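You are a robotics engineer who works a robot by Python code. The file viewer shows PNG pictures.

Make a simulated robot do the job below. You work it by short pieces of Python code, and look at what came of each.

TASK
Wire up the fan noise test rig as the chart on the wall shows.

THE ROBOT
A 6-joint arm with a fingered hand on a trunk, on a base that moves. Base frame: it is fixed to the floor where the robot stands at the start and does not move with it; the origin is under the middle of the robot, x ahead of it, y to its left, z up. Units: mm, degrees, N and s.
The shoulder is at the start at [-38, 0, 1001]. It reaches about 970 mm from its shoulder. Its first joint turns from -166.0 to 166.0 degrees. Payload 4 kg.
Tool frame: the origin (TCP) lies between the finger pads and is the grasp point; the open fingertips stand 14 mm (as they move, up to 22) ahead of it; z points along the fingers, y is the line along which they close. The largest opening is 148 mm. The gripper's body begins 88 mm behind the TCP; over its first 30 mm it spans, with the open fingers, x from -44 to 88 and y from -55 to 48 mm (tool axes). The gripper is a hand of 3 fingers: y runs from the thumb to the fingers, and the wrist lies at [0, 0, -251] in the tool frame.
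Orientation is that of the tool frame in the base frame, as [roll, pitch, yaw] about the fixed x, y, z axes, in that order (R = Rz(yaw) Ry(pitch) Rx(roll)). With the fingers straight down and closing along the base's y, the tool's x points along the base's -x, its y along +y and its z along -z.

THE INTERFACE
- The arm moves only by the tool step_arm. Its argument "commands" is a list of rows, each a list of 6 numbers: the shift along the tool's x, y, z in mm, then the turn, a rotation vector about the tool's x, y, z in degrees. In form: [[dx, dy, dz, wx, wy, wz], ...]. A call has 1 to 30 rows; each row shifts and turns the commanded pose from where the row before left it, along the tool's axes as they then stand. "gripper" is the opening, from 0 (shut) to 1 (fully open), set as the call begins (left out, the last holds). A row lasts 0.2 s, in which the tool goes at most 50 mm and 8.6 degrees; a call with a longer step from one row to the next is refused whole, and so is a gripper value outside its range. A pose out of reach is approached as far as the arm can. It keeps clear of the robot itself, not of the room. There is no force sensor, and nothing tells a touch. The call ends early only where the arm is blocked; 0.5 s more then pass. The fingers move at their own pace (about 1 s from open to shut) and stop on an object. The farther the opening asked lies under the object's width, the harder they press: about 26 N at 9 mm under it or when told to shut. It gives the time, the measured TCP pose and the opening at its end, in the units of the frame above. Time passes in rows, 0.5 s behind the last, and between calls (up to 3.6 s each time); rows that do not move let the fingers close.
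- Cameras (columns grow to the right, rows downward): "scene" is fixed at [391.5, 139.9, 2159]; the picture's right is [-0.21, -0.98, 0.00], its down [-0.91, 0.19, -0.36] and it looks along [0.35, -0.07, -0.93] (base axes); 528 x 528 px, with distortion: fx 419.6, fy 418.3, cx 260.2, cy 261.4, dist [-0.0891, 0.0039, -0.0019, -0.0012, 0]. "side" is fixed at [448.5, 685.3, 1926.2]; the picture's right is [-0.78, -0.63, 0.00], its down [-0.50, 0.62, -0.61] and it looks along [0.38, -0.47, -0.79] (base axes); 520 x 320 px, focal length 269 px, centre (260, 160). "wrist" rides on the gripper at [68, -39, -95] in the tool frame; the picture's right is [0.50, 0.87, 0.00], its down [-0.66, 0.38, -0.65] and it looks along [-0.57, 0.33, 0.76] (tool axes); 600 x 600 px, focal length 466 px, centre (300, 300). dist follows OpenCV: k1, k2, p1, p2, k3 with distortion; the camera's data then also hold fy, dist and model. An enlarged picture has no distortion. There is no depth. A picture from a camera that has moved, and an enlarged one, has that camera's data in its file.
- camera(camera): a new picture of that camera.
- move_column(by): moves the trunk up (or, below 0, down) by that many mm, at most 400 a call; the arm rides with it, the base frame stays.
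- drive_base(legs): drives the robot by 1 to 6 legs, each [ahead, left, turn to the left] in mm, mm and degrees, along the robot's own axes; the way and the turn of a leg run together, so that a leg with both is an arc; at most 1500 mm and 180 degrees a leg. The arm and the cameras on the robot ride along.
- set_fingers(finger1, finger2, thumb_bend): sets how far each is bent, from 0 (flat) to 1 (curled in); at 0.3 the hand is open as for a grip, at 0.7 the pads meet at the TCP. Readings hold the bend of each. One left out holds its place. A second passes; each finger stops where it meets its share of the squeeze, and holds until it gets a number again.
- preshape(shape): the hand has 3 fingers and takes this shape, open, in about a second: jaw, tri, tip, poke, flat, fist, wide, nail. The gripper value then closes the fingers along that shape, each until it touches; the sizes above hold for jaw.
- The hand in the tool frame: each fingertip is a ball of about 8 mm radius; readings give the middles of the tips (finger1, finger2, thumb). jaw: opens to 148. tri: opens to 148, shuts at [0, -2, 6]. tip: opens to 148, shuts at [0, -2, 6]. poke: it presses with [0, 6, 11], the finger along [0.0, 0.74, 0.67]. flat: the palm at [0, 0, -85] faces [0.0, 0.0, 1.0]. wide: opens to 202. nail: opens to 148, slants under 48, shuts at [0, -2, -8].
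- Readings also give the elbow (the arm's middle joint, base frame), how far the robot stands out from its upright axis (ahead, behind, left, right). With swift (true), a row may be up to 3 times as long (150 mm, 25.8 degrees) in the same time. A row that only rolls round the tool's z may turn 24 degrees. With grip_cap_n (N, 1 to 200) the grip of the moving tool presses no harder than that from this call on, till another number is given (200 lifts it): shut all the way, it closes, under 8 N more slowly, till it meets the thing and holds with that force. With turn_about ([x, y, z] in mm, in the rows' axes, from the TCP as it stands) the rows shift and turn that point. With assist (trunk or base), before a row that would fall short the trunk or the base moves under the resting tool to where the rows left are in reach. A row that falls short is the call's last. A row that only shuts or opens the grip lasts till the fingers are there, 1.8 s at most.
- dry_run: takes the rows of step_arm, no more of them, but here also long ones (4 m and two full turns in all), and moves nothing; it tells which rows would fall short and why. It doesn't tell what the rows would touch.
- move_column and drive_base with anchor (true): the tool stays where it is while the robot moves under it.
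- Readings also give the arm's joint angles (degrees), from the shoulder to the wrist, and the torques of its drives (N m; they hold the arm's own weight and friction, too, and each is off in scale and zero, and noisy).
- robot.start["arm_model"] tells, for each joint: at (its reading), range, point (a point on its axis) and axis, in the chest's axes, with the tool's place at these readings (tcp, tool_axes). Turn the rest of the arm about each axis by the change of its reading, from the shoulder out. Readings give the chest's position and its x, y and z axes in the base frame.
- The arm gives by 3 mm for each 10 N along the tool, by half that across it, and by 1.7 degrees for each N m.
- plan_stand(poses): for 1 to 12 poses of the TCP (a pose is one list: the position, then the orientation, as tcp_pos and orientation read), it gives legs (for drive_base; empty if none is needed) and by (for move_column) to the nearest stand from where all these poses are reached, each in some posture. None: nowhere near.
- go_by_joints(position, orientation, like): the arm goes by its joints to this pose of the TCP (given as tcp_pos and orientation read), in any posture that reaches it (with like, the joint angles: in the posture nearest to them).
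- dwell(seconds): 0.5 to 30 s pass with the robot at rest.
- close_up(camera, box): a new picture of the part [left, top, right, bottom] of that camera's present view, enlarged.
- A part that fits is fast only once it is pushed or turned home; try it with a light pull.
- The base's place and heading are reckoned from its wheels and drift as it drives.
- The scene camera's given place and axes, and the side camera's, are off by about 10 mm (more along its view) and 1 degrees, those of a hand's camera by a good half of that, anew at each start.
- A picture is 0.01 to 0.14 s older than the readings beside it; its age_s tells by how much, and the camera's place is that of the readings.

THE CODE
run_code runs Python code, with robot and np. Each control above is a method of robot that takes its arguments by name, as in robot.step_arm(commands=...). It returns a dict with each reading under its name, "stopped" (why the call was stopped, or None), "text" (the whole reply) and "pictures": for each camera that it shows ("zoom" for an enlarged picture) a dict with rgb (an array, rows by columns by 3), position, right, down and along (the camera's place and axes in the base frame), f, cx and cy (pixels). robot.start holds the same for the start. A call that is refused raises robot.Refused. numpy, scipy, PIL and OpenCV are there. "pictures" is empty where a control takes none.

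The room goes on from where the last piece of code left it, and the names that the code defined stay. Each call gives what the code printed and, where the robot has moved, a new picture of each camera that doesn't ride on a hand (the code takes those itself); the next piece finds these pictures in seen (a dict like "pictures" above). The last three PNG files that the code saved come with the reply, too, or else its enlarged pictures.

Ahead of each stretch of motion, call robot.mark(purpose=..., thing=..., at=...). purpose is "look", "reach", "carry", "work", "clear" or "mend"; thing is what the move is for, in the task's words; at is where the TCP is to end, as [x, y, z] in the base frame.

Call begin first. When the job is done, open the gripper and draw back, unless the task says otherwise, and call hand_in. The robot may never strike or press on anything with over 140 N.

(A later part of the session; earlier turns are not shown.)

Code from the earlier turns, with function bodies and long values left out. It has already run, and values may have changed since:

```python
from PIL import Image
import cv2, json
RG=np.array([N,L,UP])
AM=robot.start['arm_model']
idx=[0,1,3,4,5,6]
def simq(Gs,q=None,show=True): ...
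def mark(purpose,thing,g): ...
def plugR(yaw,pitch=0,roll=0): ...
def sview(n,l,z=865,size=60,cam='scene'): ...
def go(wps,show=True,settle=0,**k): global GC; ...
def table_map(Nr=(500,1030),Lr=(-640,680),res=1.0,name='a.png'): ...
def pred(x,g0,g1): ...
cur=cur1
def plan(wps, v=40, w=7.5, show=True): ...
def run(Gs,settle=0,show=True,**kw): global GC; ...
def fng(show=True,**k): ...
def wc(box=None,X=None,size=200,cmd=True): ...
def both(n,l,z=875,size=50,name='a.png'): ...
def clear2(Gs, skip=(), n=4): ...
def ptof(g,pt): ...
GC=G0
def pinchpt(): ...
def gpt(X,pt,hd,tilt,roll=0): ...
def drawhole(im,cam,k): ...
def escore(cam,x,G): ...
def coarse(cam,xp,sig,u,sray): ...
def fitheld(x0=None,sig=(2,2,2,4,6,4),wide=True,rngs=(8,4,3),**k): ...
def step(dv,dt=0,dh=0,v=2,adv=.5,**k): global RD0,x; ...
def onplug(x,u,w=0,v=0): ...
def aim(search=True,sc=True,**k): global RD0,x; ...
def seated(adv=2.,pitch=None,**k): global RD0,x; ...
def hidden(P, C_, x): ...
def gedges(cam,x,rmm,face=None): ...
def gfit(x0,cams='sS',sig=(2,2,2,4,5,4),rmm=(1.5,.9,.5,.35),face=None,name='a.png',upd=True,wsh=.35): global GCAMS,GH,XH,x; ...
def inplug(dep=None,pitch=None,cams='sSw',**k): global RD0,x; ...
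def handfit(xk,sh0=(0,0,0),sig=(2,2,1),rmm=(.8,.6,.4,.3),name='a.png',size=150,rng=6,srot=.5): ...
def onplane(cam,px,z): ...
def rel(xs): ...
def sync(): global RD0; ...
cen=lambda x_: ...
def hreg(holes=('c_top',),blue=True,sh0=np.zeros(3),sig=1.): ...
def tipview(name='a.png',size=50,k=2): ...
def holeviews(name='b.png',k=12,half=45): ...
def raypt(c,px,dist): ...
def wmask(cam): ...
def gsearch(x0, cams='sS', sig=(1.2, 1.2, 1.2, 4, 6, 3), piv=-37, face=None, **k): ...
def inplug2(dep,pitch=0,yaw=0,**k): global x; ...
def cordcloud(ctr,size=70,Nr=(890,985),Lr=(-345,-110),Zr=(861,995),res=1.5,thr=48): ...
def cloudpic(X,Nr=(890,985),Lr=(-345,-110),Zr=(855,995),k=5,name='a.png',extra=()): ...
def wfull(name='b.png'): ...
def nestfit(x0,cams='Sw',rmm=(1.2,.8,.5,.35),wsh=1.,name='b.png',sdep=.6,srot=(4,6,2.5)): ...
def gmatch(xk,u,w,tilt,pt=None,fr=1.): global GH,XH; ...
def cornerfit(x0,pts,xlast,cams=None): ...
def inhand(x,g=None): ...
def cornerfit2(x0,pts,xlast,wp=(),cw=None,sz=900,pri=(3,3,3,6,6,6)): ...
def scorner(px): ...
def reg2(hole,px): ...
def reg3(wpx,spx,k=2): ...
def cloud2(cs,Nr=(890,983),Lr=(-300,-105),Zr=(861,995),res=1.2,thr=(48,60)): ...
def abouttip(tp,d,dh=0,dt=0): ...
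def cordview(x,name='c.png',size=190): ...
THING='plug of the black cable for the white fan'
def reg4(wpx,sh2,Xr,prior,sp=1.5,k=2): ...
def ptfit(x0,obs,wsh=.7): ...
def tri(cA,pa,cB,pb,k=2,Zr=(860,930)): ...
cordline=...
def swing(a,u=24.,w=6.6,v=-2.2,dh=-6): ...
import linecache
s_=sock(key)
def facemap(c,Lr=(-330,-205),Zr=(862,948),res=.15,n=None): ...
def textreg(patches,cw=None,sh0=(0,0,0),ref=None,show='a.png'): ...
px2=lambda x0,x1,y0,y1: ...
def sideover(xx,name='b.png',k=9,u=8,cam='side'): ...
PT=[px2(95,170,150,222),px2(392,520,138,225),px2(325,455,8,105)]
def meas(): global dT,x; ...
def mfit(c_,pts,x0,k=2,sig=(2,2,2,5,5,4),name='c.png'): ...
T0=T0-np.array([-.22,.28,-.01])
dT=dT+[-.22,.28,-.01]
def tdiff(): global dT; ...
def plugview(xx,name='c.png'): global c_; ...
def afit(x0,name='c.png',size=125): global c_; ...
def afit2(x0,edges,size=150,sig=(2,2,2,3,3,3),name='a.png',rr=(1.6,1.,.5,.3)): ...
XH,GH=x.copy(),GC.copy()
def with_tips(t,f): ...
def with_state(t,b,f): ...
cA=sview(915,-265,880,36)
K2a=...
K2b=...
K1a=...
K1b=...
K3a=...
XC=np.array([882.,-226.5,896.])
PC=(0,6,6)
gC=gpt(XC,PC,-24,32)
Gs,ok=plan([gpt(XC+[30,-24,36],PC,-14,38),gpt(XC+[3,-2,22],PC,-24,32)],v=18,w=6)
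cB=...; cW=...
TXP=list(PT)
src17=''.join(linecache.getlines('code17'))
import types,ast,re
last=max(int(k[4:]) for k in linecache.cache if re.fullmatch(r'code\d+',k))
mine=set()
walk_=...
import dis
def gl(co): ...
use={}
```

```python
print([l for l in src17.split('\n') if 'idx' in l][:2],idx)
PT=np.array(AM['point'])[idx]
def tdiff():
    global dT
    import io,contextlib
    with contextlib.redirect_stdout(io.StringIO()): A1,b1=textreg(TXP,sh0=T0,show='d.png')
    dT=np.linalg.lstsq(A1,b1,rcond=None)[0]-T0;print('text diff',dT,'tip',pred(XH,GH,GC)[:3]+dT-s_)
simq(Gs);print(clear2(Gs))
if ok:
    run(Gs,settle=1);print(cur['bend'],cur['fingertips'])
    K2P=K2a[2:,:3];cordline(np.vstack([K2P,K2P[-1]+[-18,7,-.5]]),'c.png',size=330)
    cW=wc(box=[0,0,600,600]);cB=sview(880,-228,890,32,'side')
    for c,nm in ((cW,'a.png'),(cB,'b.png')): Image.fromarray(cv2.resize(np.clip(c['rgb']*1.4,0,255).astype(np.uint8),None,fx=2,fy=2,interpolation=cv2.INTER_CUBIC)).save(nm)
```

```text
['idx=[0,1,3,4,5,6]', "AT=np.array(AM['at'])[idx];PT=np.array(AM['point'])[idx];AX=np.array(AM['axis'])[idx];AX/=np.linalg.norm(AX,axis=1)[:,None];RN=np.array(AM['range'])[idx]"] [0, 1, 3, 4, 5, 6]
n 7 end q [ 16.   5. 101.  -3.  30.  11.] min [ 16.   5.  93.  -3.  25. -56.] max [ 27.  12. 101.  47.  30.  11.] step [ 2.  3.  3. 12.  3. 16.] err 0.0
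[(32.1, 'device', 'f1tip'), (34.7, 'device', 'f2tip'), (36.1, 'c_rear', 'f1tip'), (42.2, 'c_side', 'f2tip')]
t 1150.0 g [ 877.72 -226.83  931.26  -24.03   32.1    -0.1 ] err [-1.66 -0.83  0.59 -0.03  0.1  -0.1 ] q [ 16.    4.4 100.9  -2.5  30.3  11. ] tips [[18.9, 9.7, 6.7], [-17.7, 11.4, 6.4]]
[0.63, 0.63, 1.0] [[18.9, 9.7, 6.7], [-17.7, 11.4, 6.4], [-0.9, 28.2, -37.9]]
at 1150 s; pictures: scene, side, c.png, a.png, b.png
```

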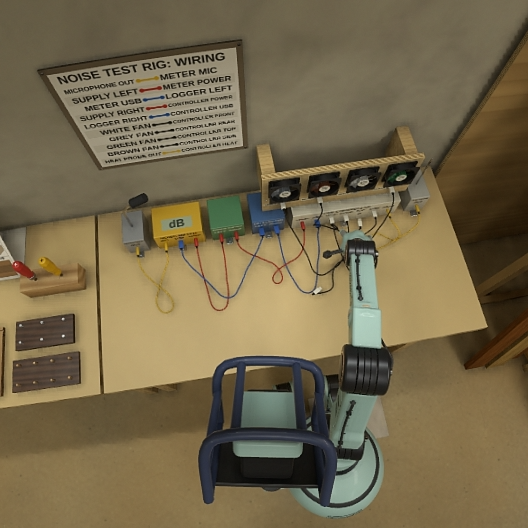

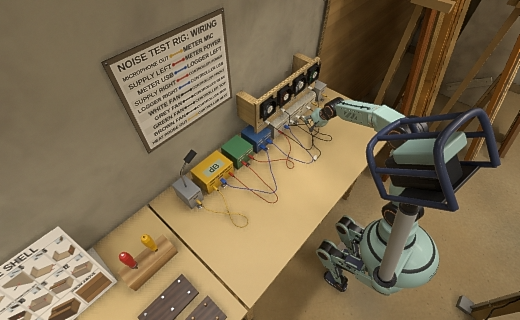

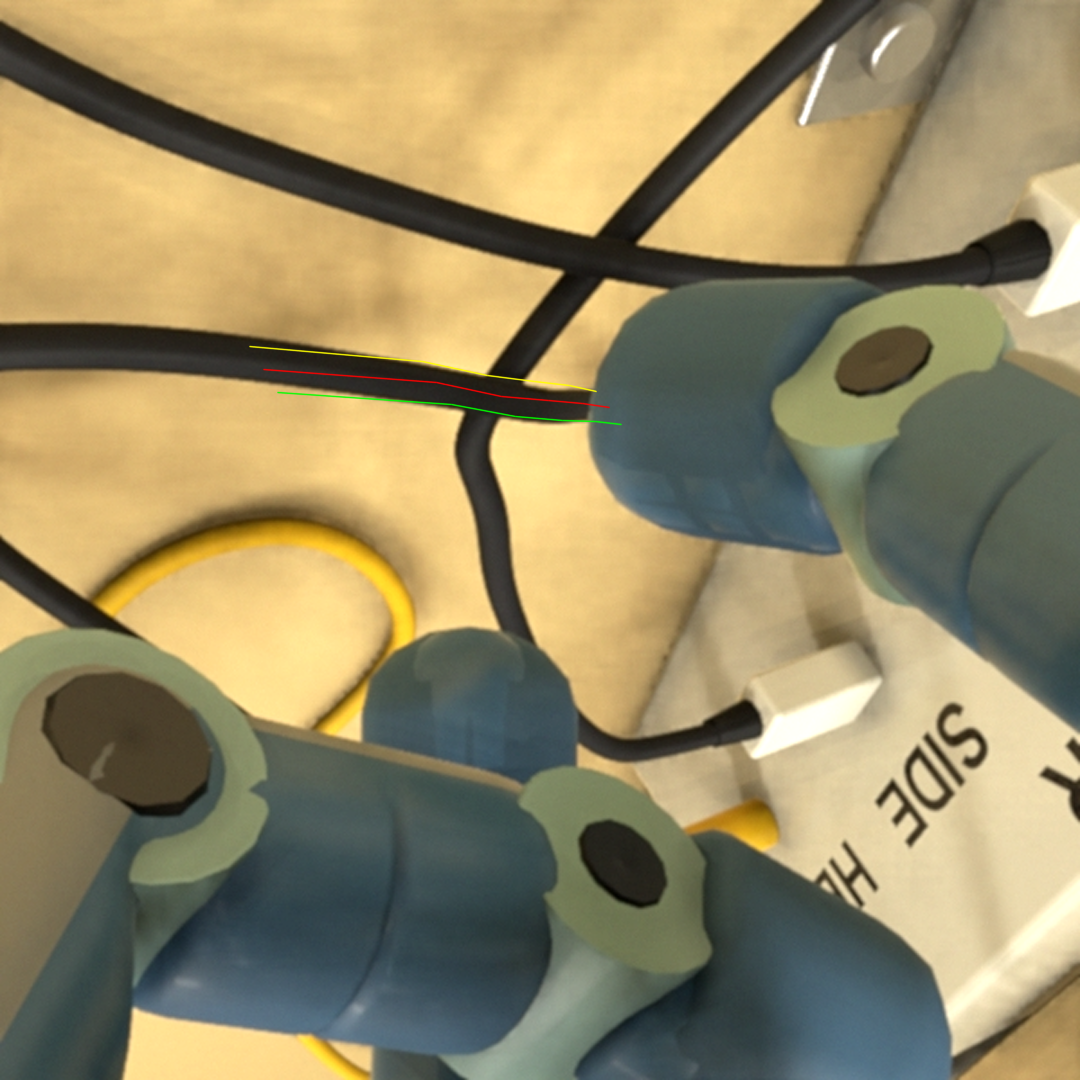

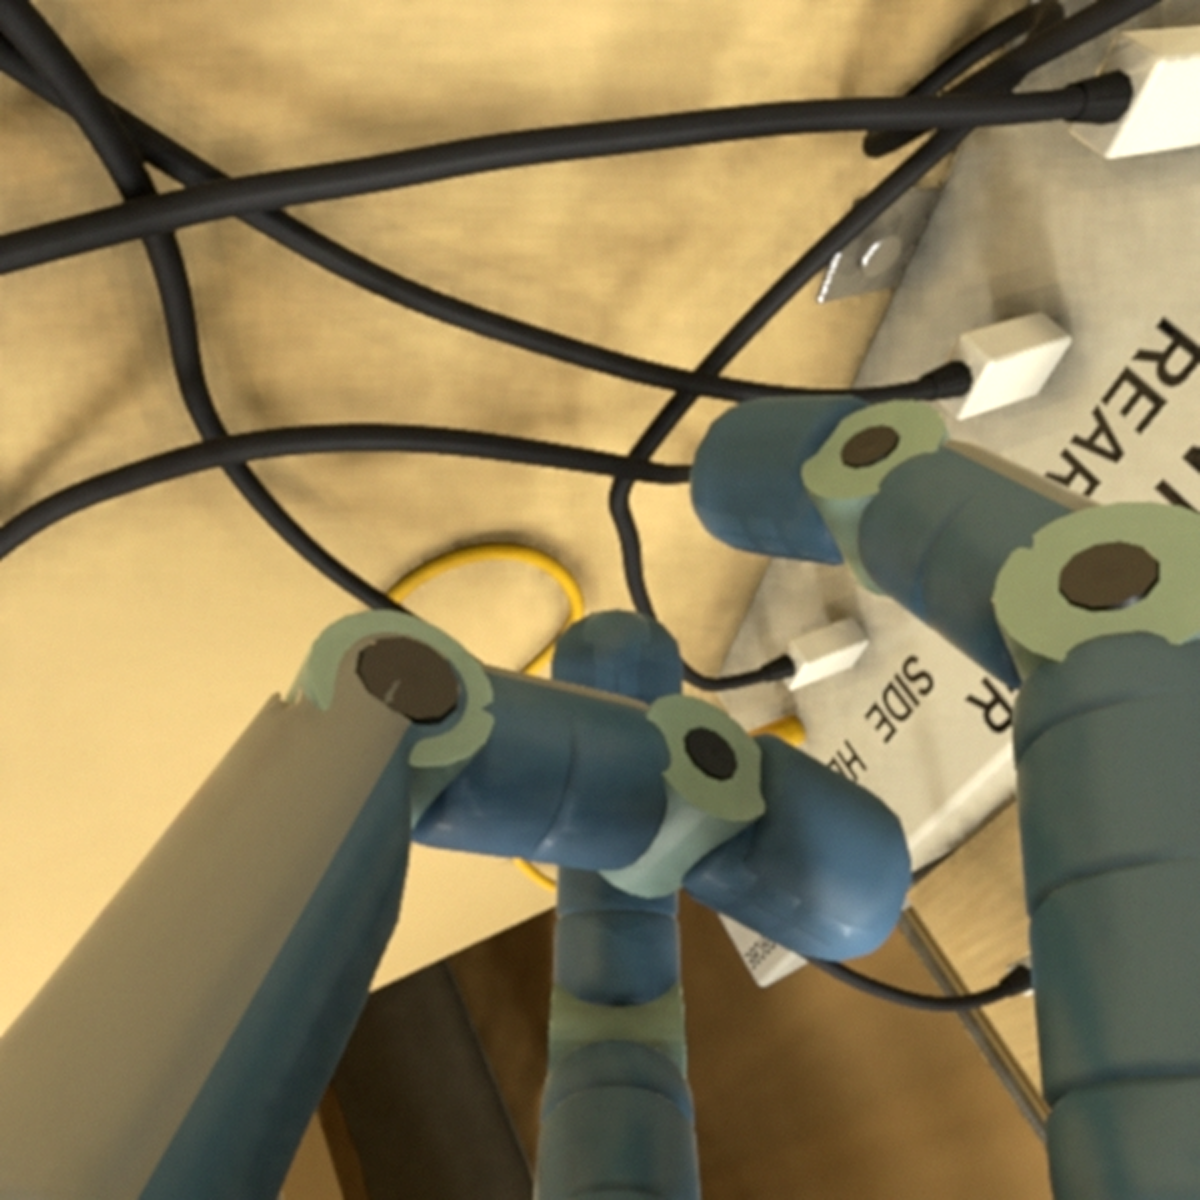

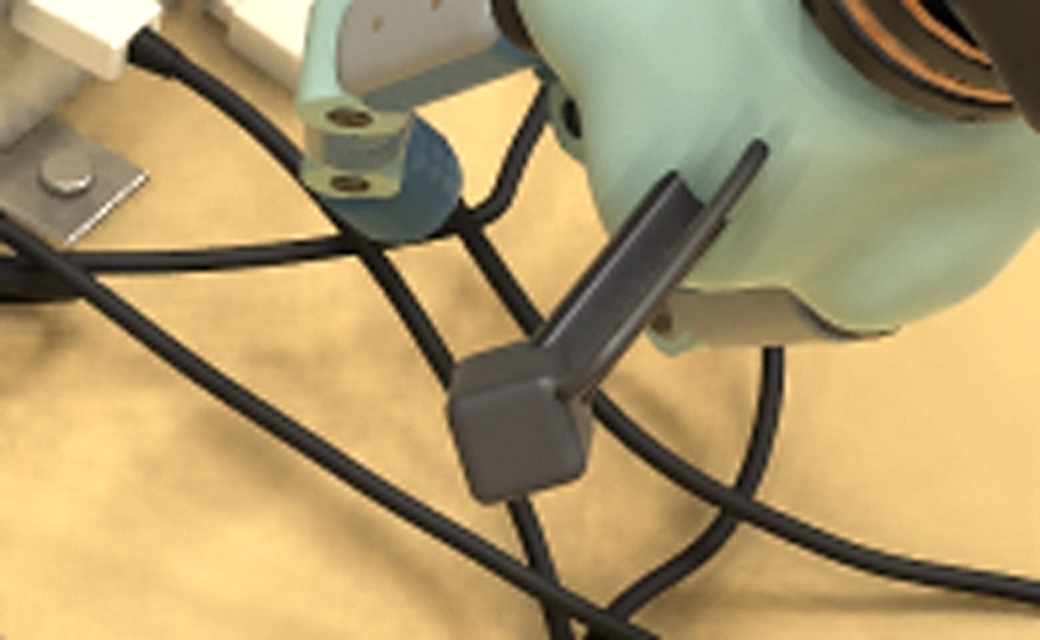

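```python
gC=gpt(np.array([883.,-227.2,894.8]),PC,-24,32)
go([gC],cmd=True,v=10,settle=0)
fng(a=.725,b=.725);cordline(np.vstack([K2P,K2P[-1]+[-18,7,-1]]),'c.png',size=260)
pp=pinchpt()
wp=[gpt(XC+[5,-4,14],pp,-24,32),gpt(np.array([900,-250,950.]),pp,-26,32)]
Gs,ok=plan(wp,v=14,w=4);print(clear2(Gs));run(Gs,settle=1)
wfull('b.png');both(925,-275,905,44,'a.png')
```

```text
t 1150.9 g [ 875.1  -225.78  907.86  -23.83   31.9    -0.1 ] err [-2.29 -1.08  0.39  0.17 -0.1  -0.1 ] q [ 15.7   5.5 103.7  -3.4  26.6  12. ] tips [[18.9, 9.7, 6.7], [-17.7, 11.4, 6.4]]
t 1152.2 bend [0.7, 0.7, 1.0] [[8.2, 3.1, 5.0], [-7.6, 2.6, 5.4], [-0.6, 27.7, -39.5]] w 37.3
7 rows 1 0 every row is in reach []
[(30.8, 'table', 'f2tip'), (31.4, 'table', 'f1tip'), (49.9, 'table', 'thpip'), (60.6, 'c_rear', 'f1tip')]
t 1153.9 g [ 894.33 -251.07  964.16  -25.83   31.9     0.  ] err [-2.79 -2.14  0.5   0.17 -0.1   0.  ] q [18.1  6.4 92.5 -1.2 37.   9.9] tips [[8.2, 3.1, 5.0], [-7.6, 2.6, 5.4]]
at 1154 s; pictures: scene, side, c.png, b.png, a.png
```

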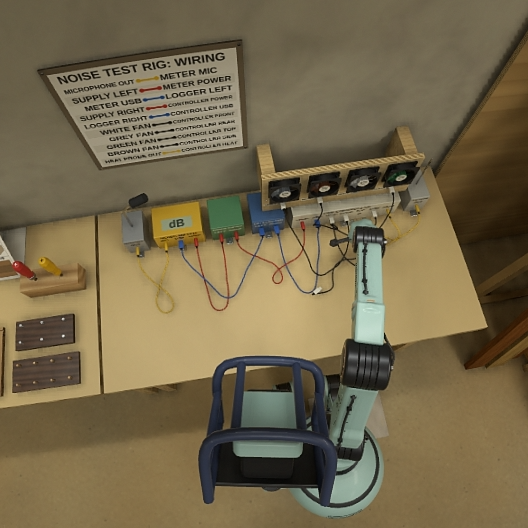

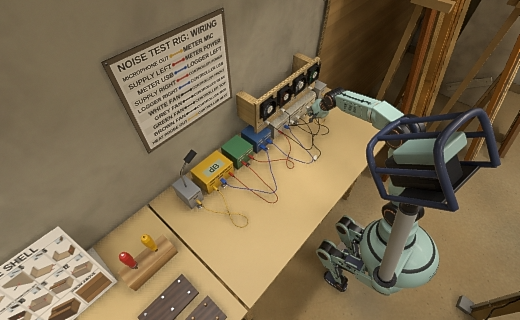

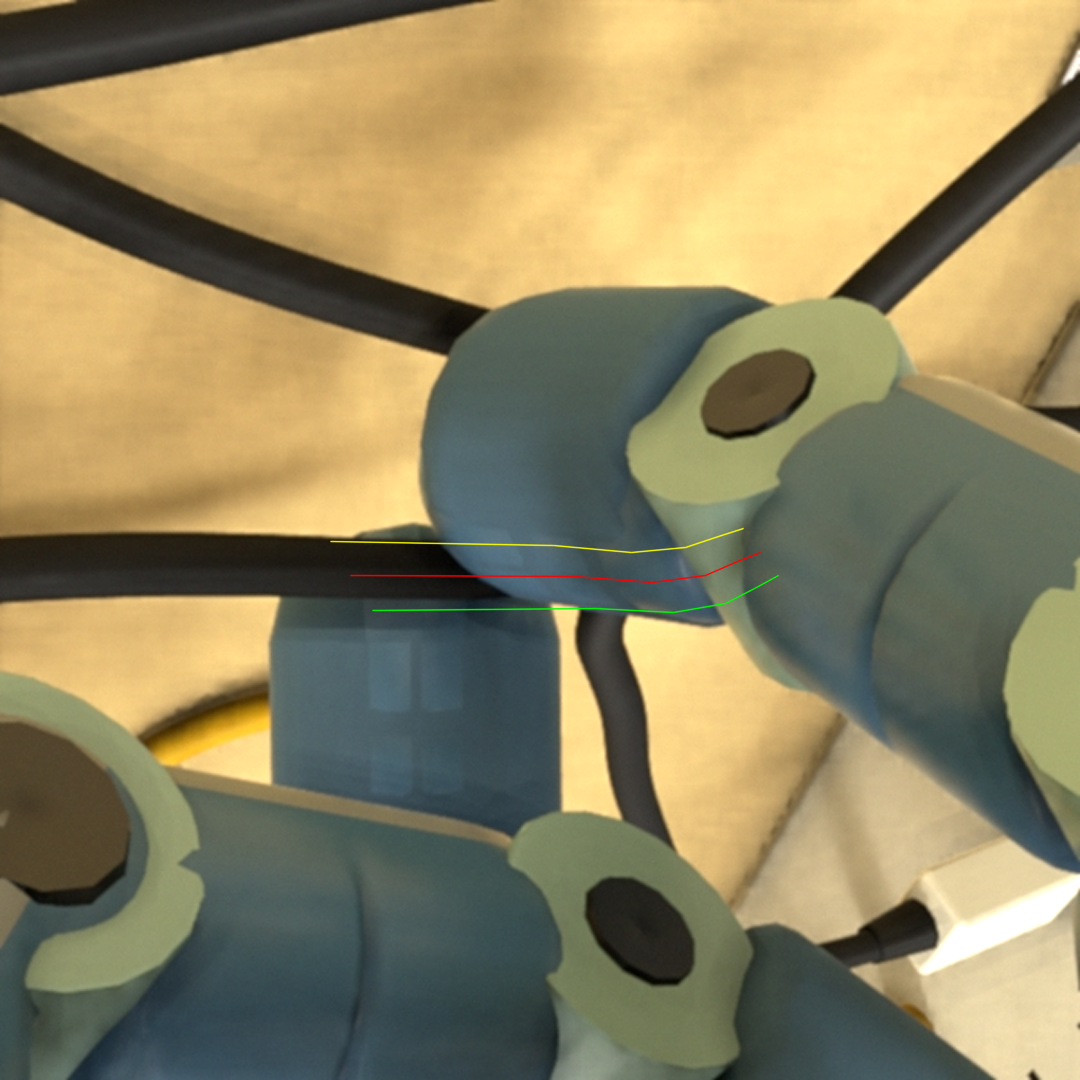

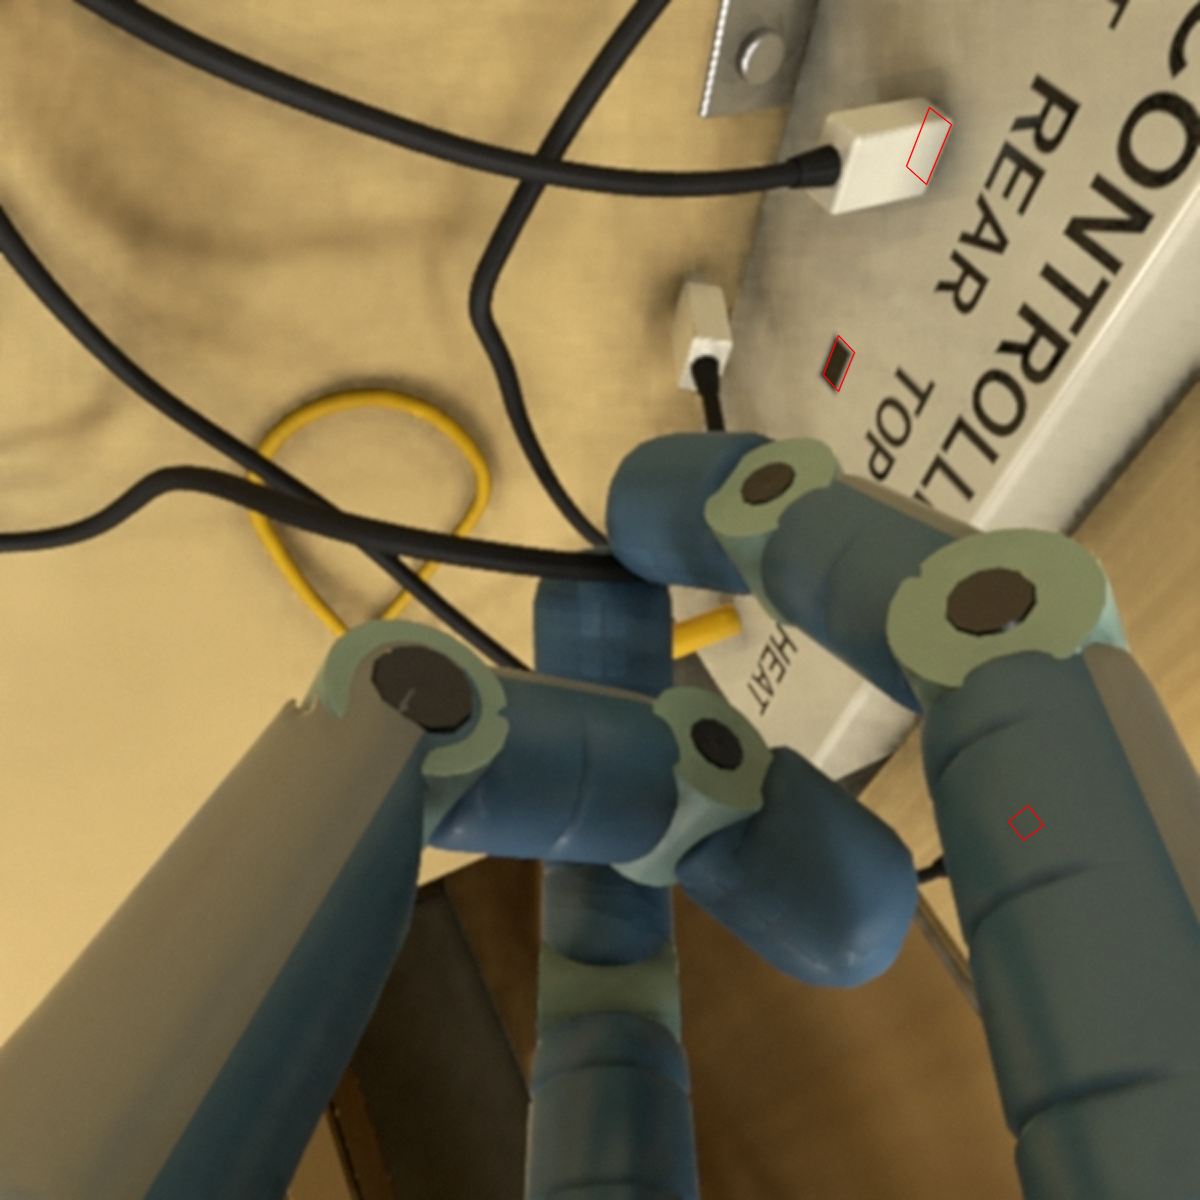

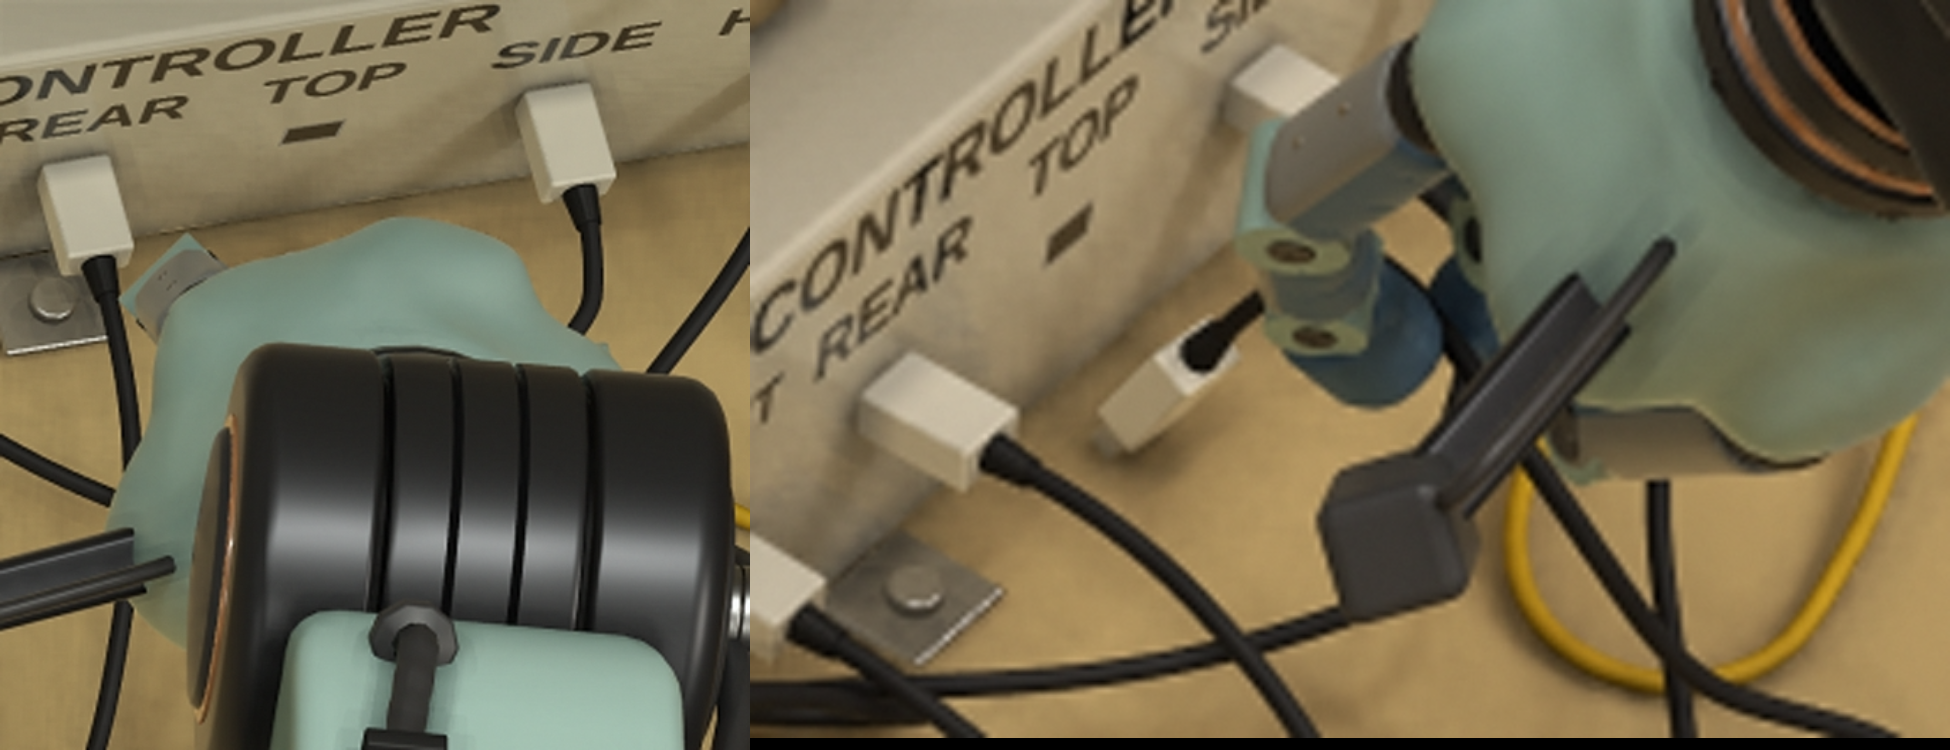

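```python
wp=[gpt(np.array([893,-250,1002.]),pp,-26,32),gpt(np.array([835,-257,1014.]),pp,-30,32),gpt(np.array([775,-290,1005.]),pp,-45,32),gpt(np.array([762,-365,972.]),pp,-70,32)]
mark('mend',THING,wp[-1])
Gs,ok=plan(wp,v=20,w=5);simq(Gs);print(clear2(Gs))
if ok: run(Gs,settle=3)
wfull('b.png');both(785,-415,900,60,'a.png');t=table_map((620,1030),(-560,-60),.42,'c.png')
```

```text
17 rows 1 0 every row is in reach []
n 17 end q [ 27.  -0.  99. -21.  48.  56.] min [ 18.  -9.  88. -21.  38.   9.] max [ 27.   6. 104.  -1.  48.  56.] step [1. 3. 3. 3. 3. 6.] err 0.0
[(71.9, 'c_rear', 'f1tip'), (71.9, 'device', 'f1tip'), (76.3, 'fans', 'f1pip'), (79.8, 'device', 'f2tip')]
t 1158.1 g [ 758.51 -364.76  986.36  -70.13   32.1    -0.3 ] err [-2.16 -2.53  0.7  -0.13  0.1  -0.3 ] q [ 27.4   0.   98.8 -21.7  47.8  55.9] tips [[8.2, 3.1, 5.0], [-7.6, 2.6, 5.4]]
at 1159 s; pictures: scene, side, b.png, a.png, c.png
```

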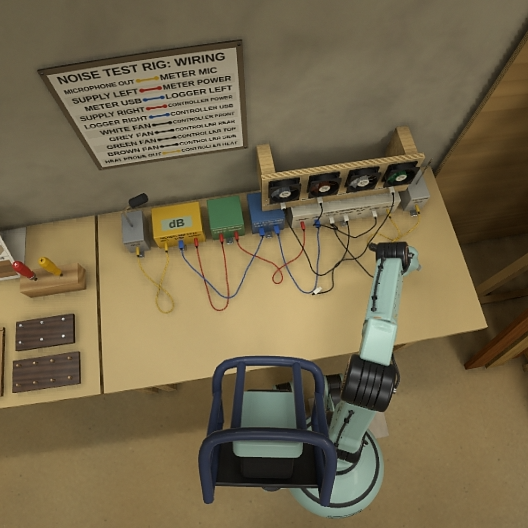

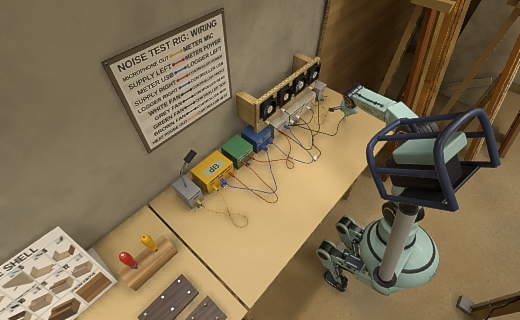

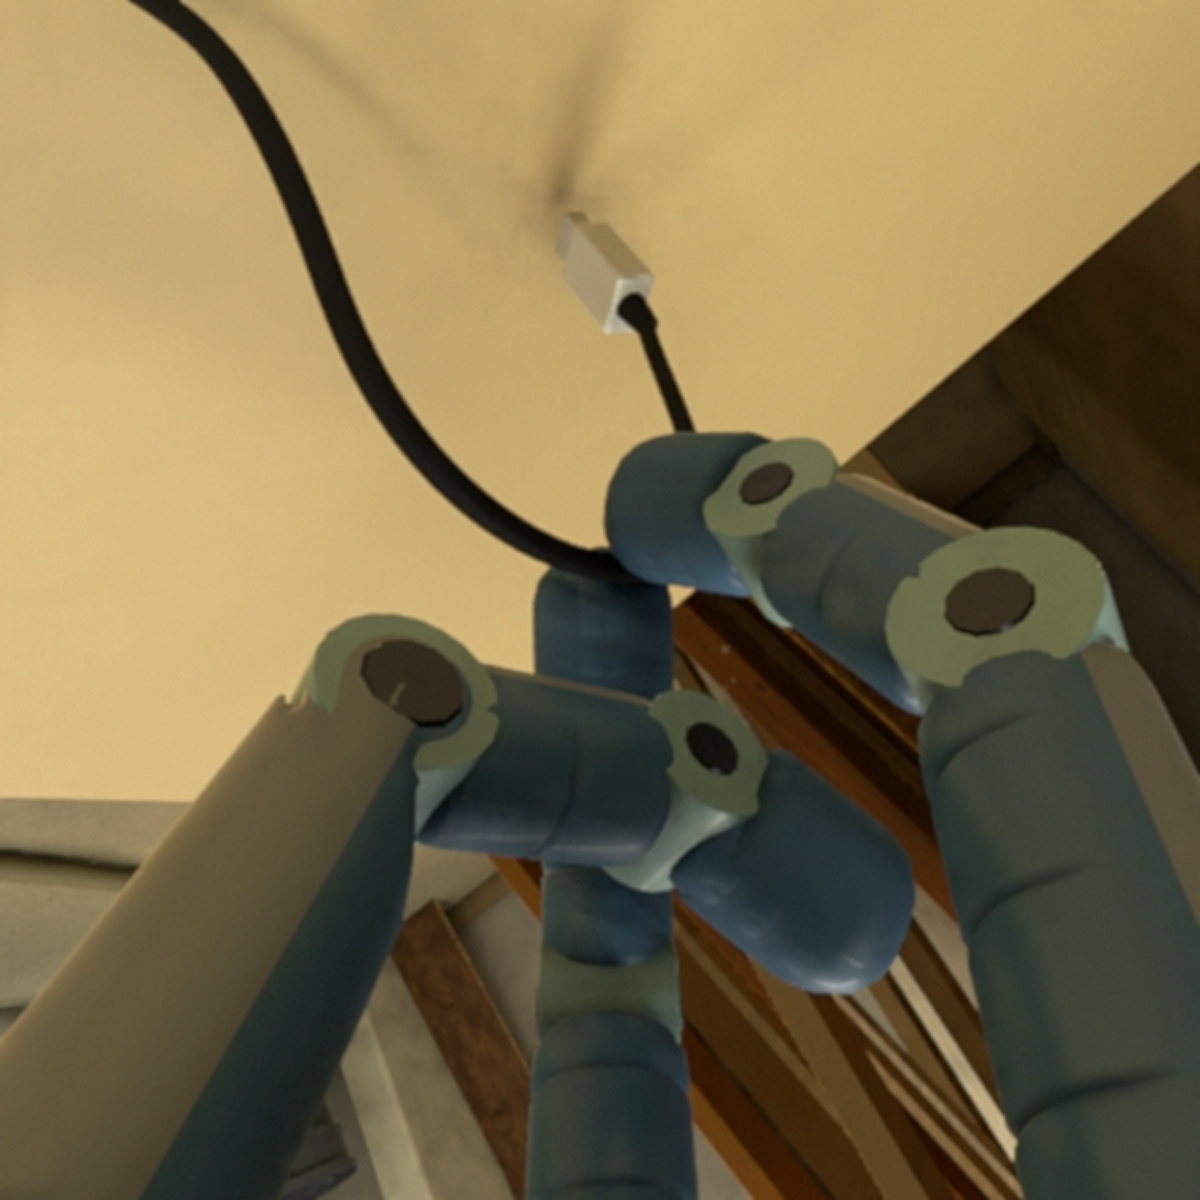

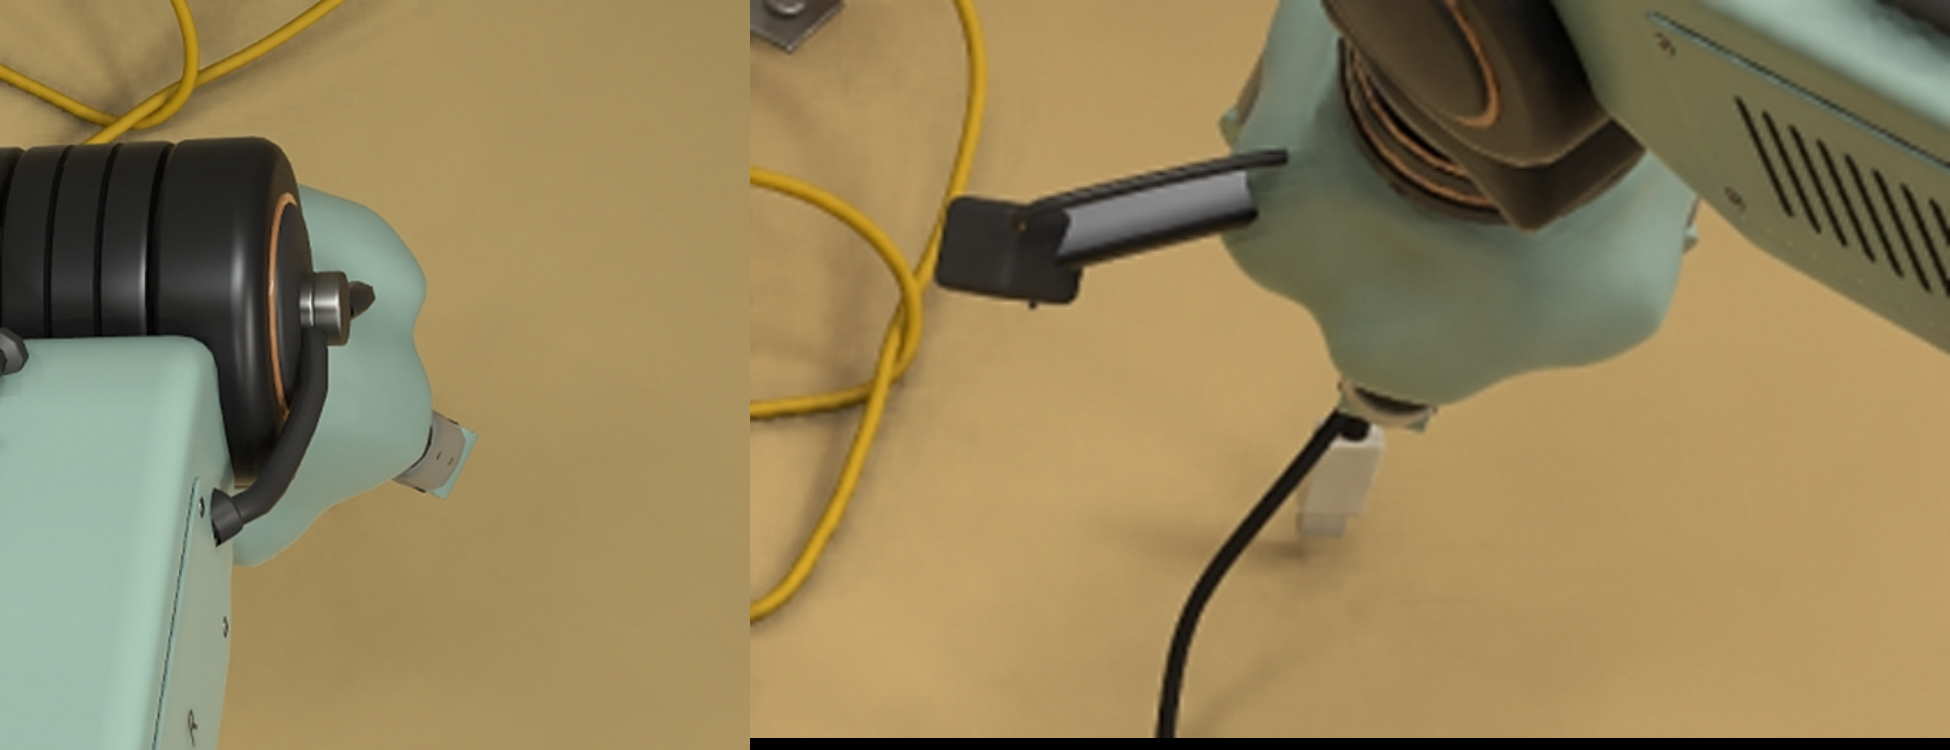

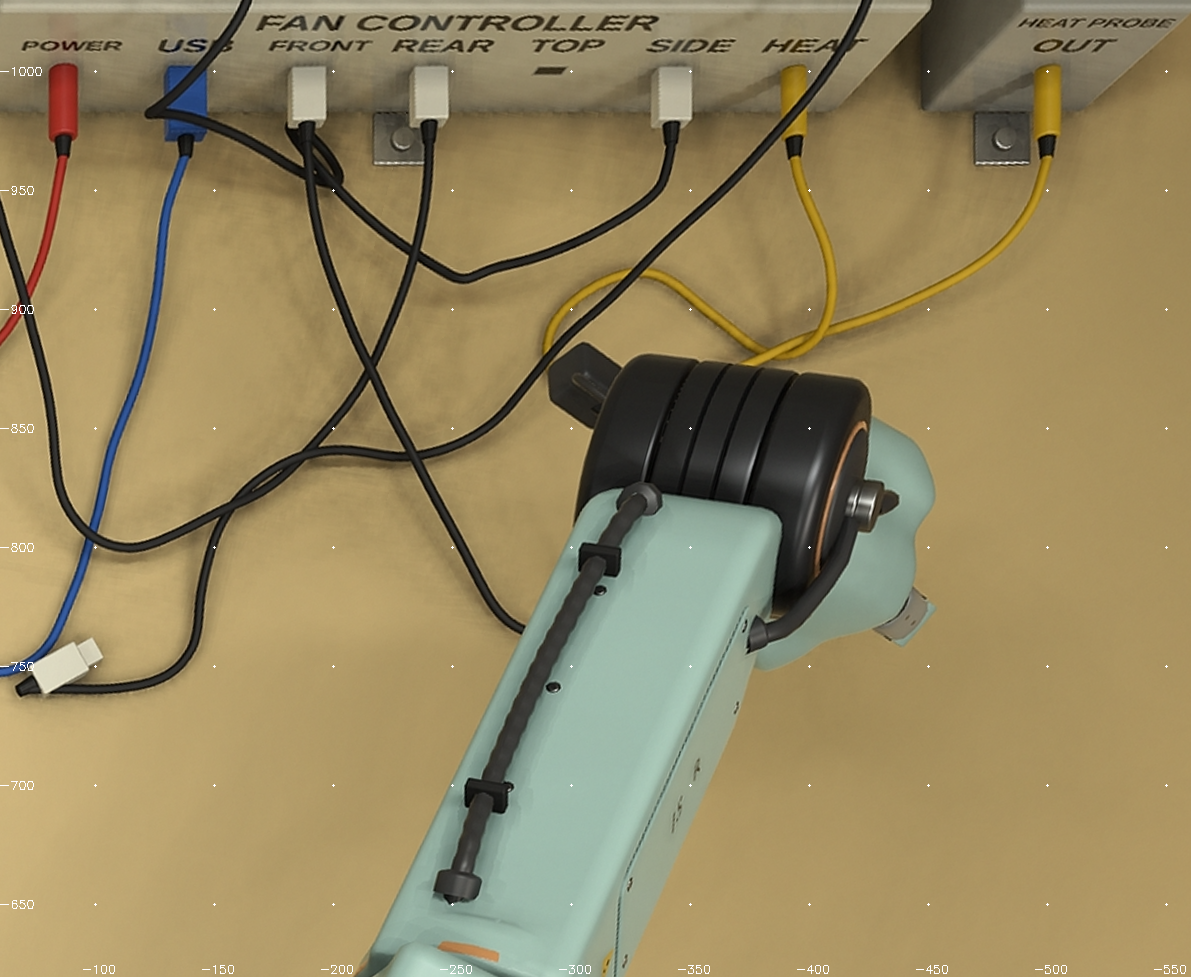

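```python
c0=wc(box=[0,0,600,600]);cS=sview(785,-415,900,48,'side');kk=1200/520
obs=[(c0,2,[((0,7,4.5),(620,281)),((0,-7,4.5),(605,333)),((0,7,-4.5),(652,277)),((22,7,4.5),(582,226)),((22,-7,4.5),(566,272)),((22,7,-4.5),(606,225)),((30,4.8,2.5),(568,214)),((30,-4.8,2.5),(559,250))]),
(cS,kk,[((30,4.8,2.5),(1299-750,536)),((30,-4.8,2.5),(1341-750,533)),((22,-7,4.5),(1361-750,512)),((0,-7,4.5),(1380-750,444))])]
xh=ptfit(np.r_[780,-410,868,-65,-85,0.],obs);Rh=RG@plugR(*xh[3:]);print(onplug(xh,0,0),onplug(xh,-9,0),Rh.round(2),ptof(GC,pp))
```

```text
[ 783.91 -417.78  852.94  -46.32  -86.4    14.66  -10.23   -1.98    0.65] [  7.4   0.    0.5  -0.5 -45.9  -0.2   7.1   0.    3.2   4.3 -39.   -3.5  -0.5   0.4  -4.2  -0.3  -0.7  -2.2   0.2   5.8  -0.   -0.4   5.7   0.1 -14.6  -2.8
   0.9]
[ 782.61 -416.42  882.88] [ 782.22 -416.01  891.86] [[ 0.04  0.87  0.48]
 [-0.05  0.49 -0.87]
 [-1.    0.02  0.06]] [ 762. -365.  972.]
at 1159 s; pictures: 3886_zoom.png, 3887_zoom.png
```

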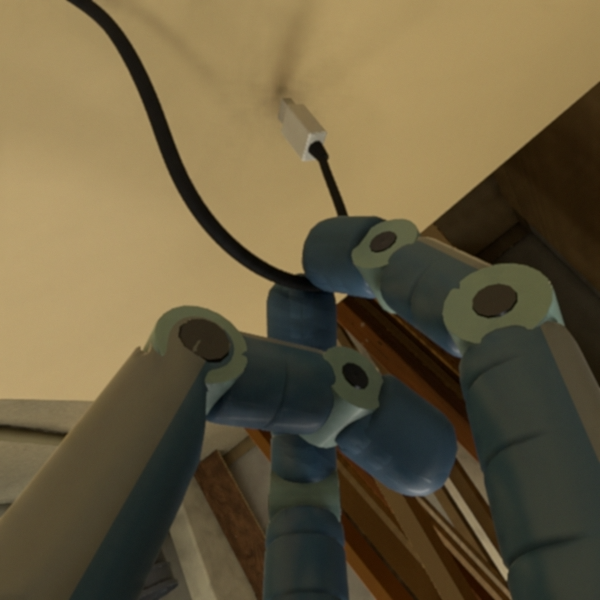

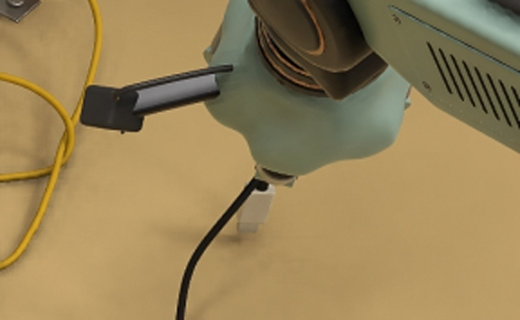

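```python
obs=[(c,k_,[((u_,v_,-w_),p) for (u_,v_,w_),p in ps]) for c,k_,ps in obs]
xh=ptfit(np.r_[780,-410,868,-65,-85,0.],obs);Rh=RG@plugR(*xh[3:]);print(onplug(xh,0,0),onplug(xh,-9,0),Rh.round(2),ptof(GC,pp))
```

```text
[ 786.78 -421.18  854.9   -56.82  -89.28   -5.91   -9.68   -1.89    0.66] [ -0.6  -0.7   0.1  -0.2   1.2   0.1  -4.5  -0.8  -0.9   4.6   3.   -1.6  -0.4   0.4   0.8   0.4  -0.7  -3.3   0.1   0.3   0.1   2.    4.8  -0.4 -13.8  -2.7
   0.9]
[ 786.57 -420.87  884.9 ] [ 786.51 -420.77  893.9 ] [[ 0.01  0.78  0.63]
 [-0.01  0.63 -0.78]
 [-1.   -0.    0.01]] [ 762. -365.  972.]
at 1159 s; pictures: none, as the robot has not moved
```

```python
T=np.array([783,-417,860.]);dv=np.array([.5,-.866,0])
wp=[gpt(T-dv*a+[0,0,b],pp,h,32) for a,b,h in ((62,102,-69),(84,84,-67),(110,55,-65),(124,30,-63),(132,16,-62))]
mark('mend',THING,wp[-1])
Gs,ok=plan(wp,v=13,w=4);simq(Gs);print(clear2(Gs))
if ok: run(Gs,settle=1)
wfull('b.png');both(770,-390,870,50,'a.png');t=table_map((620,1030),(-560,-60),.42,'c.png')
```

```text
12 rows 1 0 every row is in reach []
n 12 end q [ 22.  -5. 123. -33.  30.  67.] min [ 22.  -5. 100. -33.  30.  55.] max [ 28.  -1. 123. -21.  47.  67.] step [1. 1. 3. 2. 2. 2.] err 0.0
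[(7.4, 'table', 'f2tip'), (8.0, 'table', 'f1tip'), (26.5, 'table', 'thpip'), (64.4, 'table', 'cam')]
t 1162.2 g [ 713.63 -300.5   889.86  -62.23   32.      0.  ] err [-1.67 -0.37  0.2  -0.23  0.    0.  ] q [ 22.2  -5.5 122.9 -32.8  29.6  67.4] tips [[8.2, 3.1, 5.0], [-7.6, 2.6, 5.4]]
at 1162 s; pictures: scene, side, b.png, a.png, c.png
```

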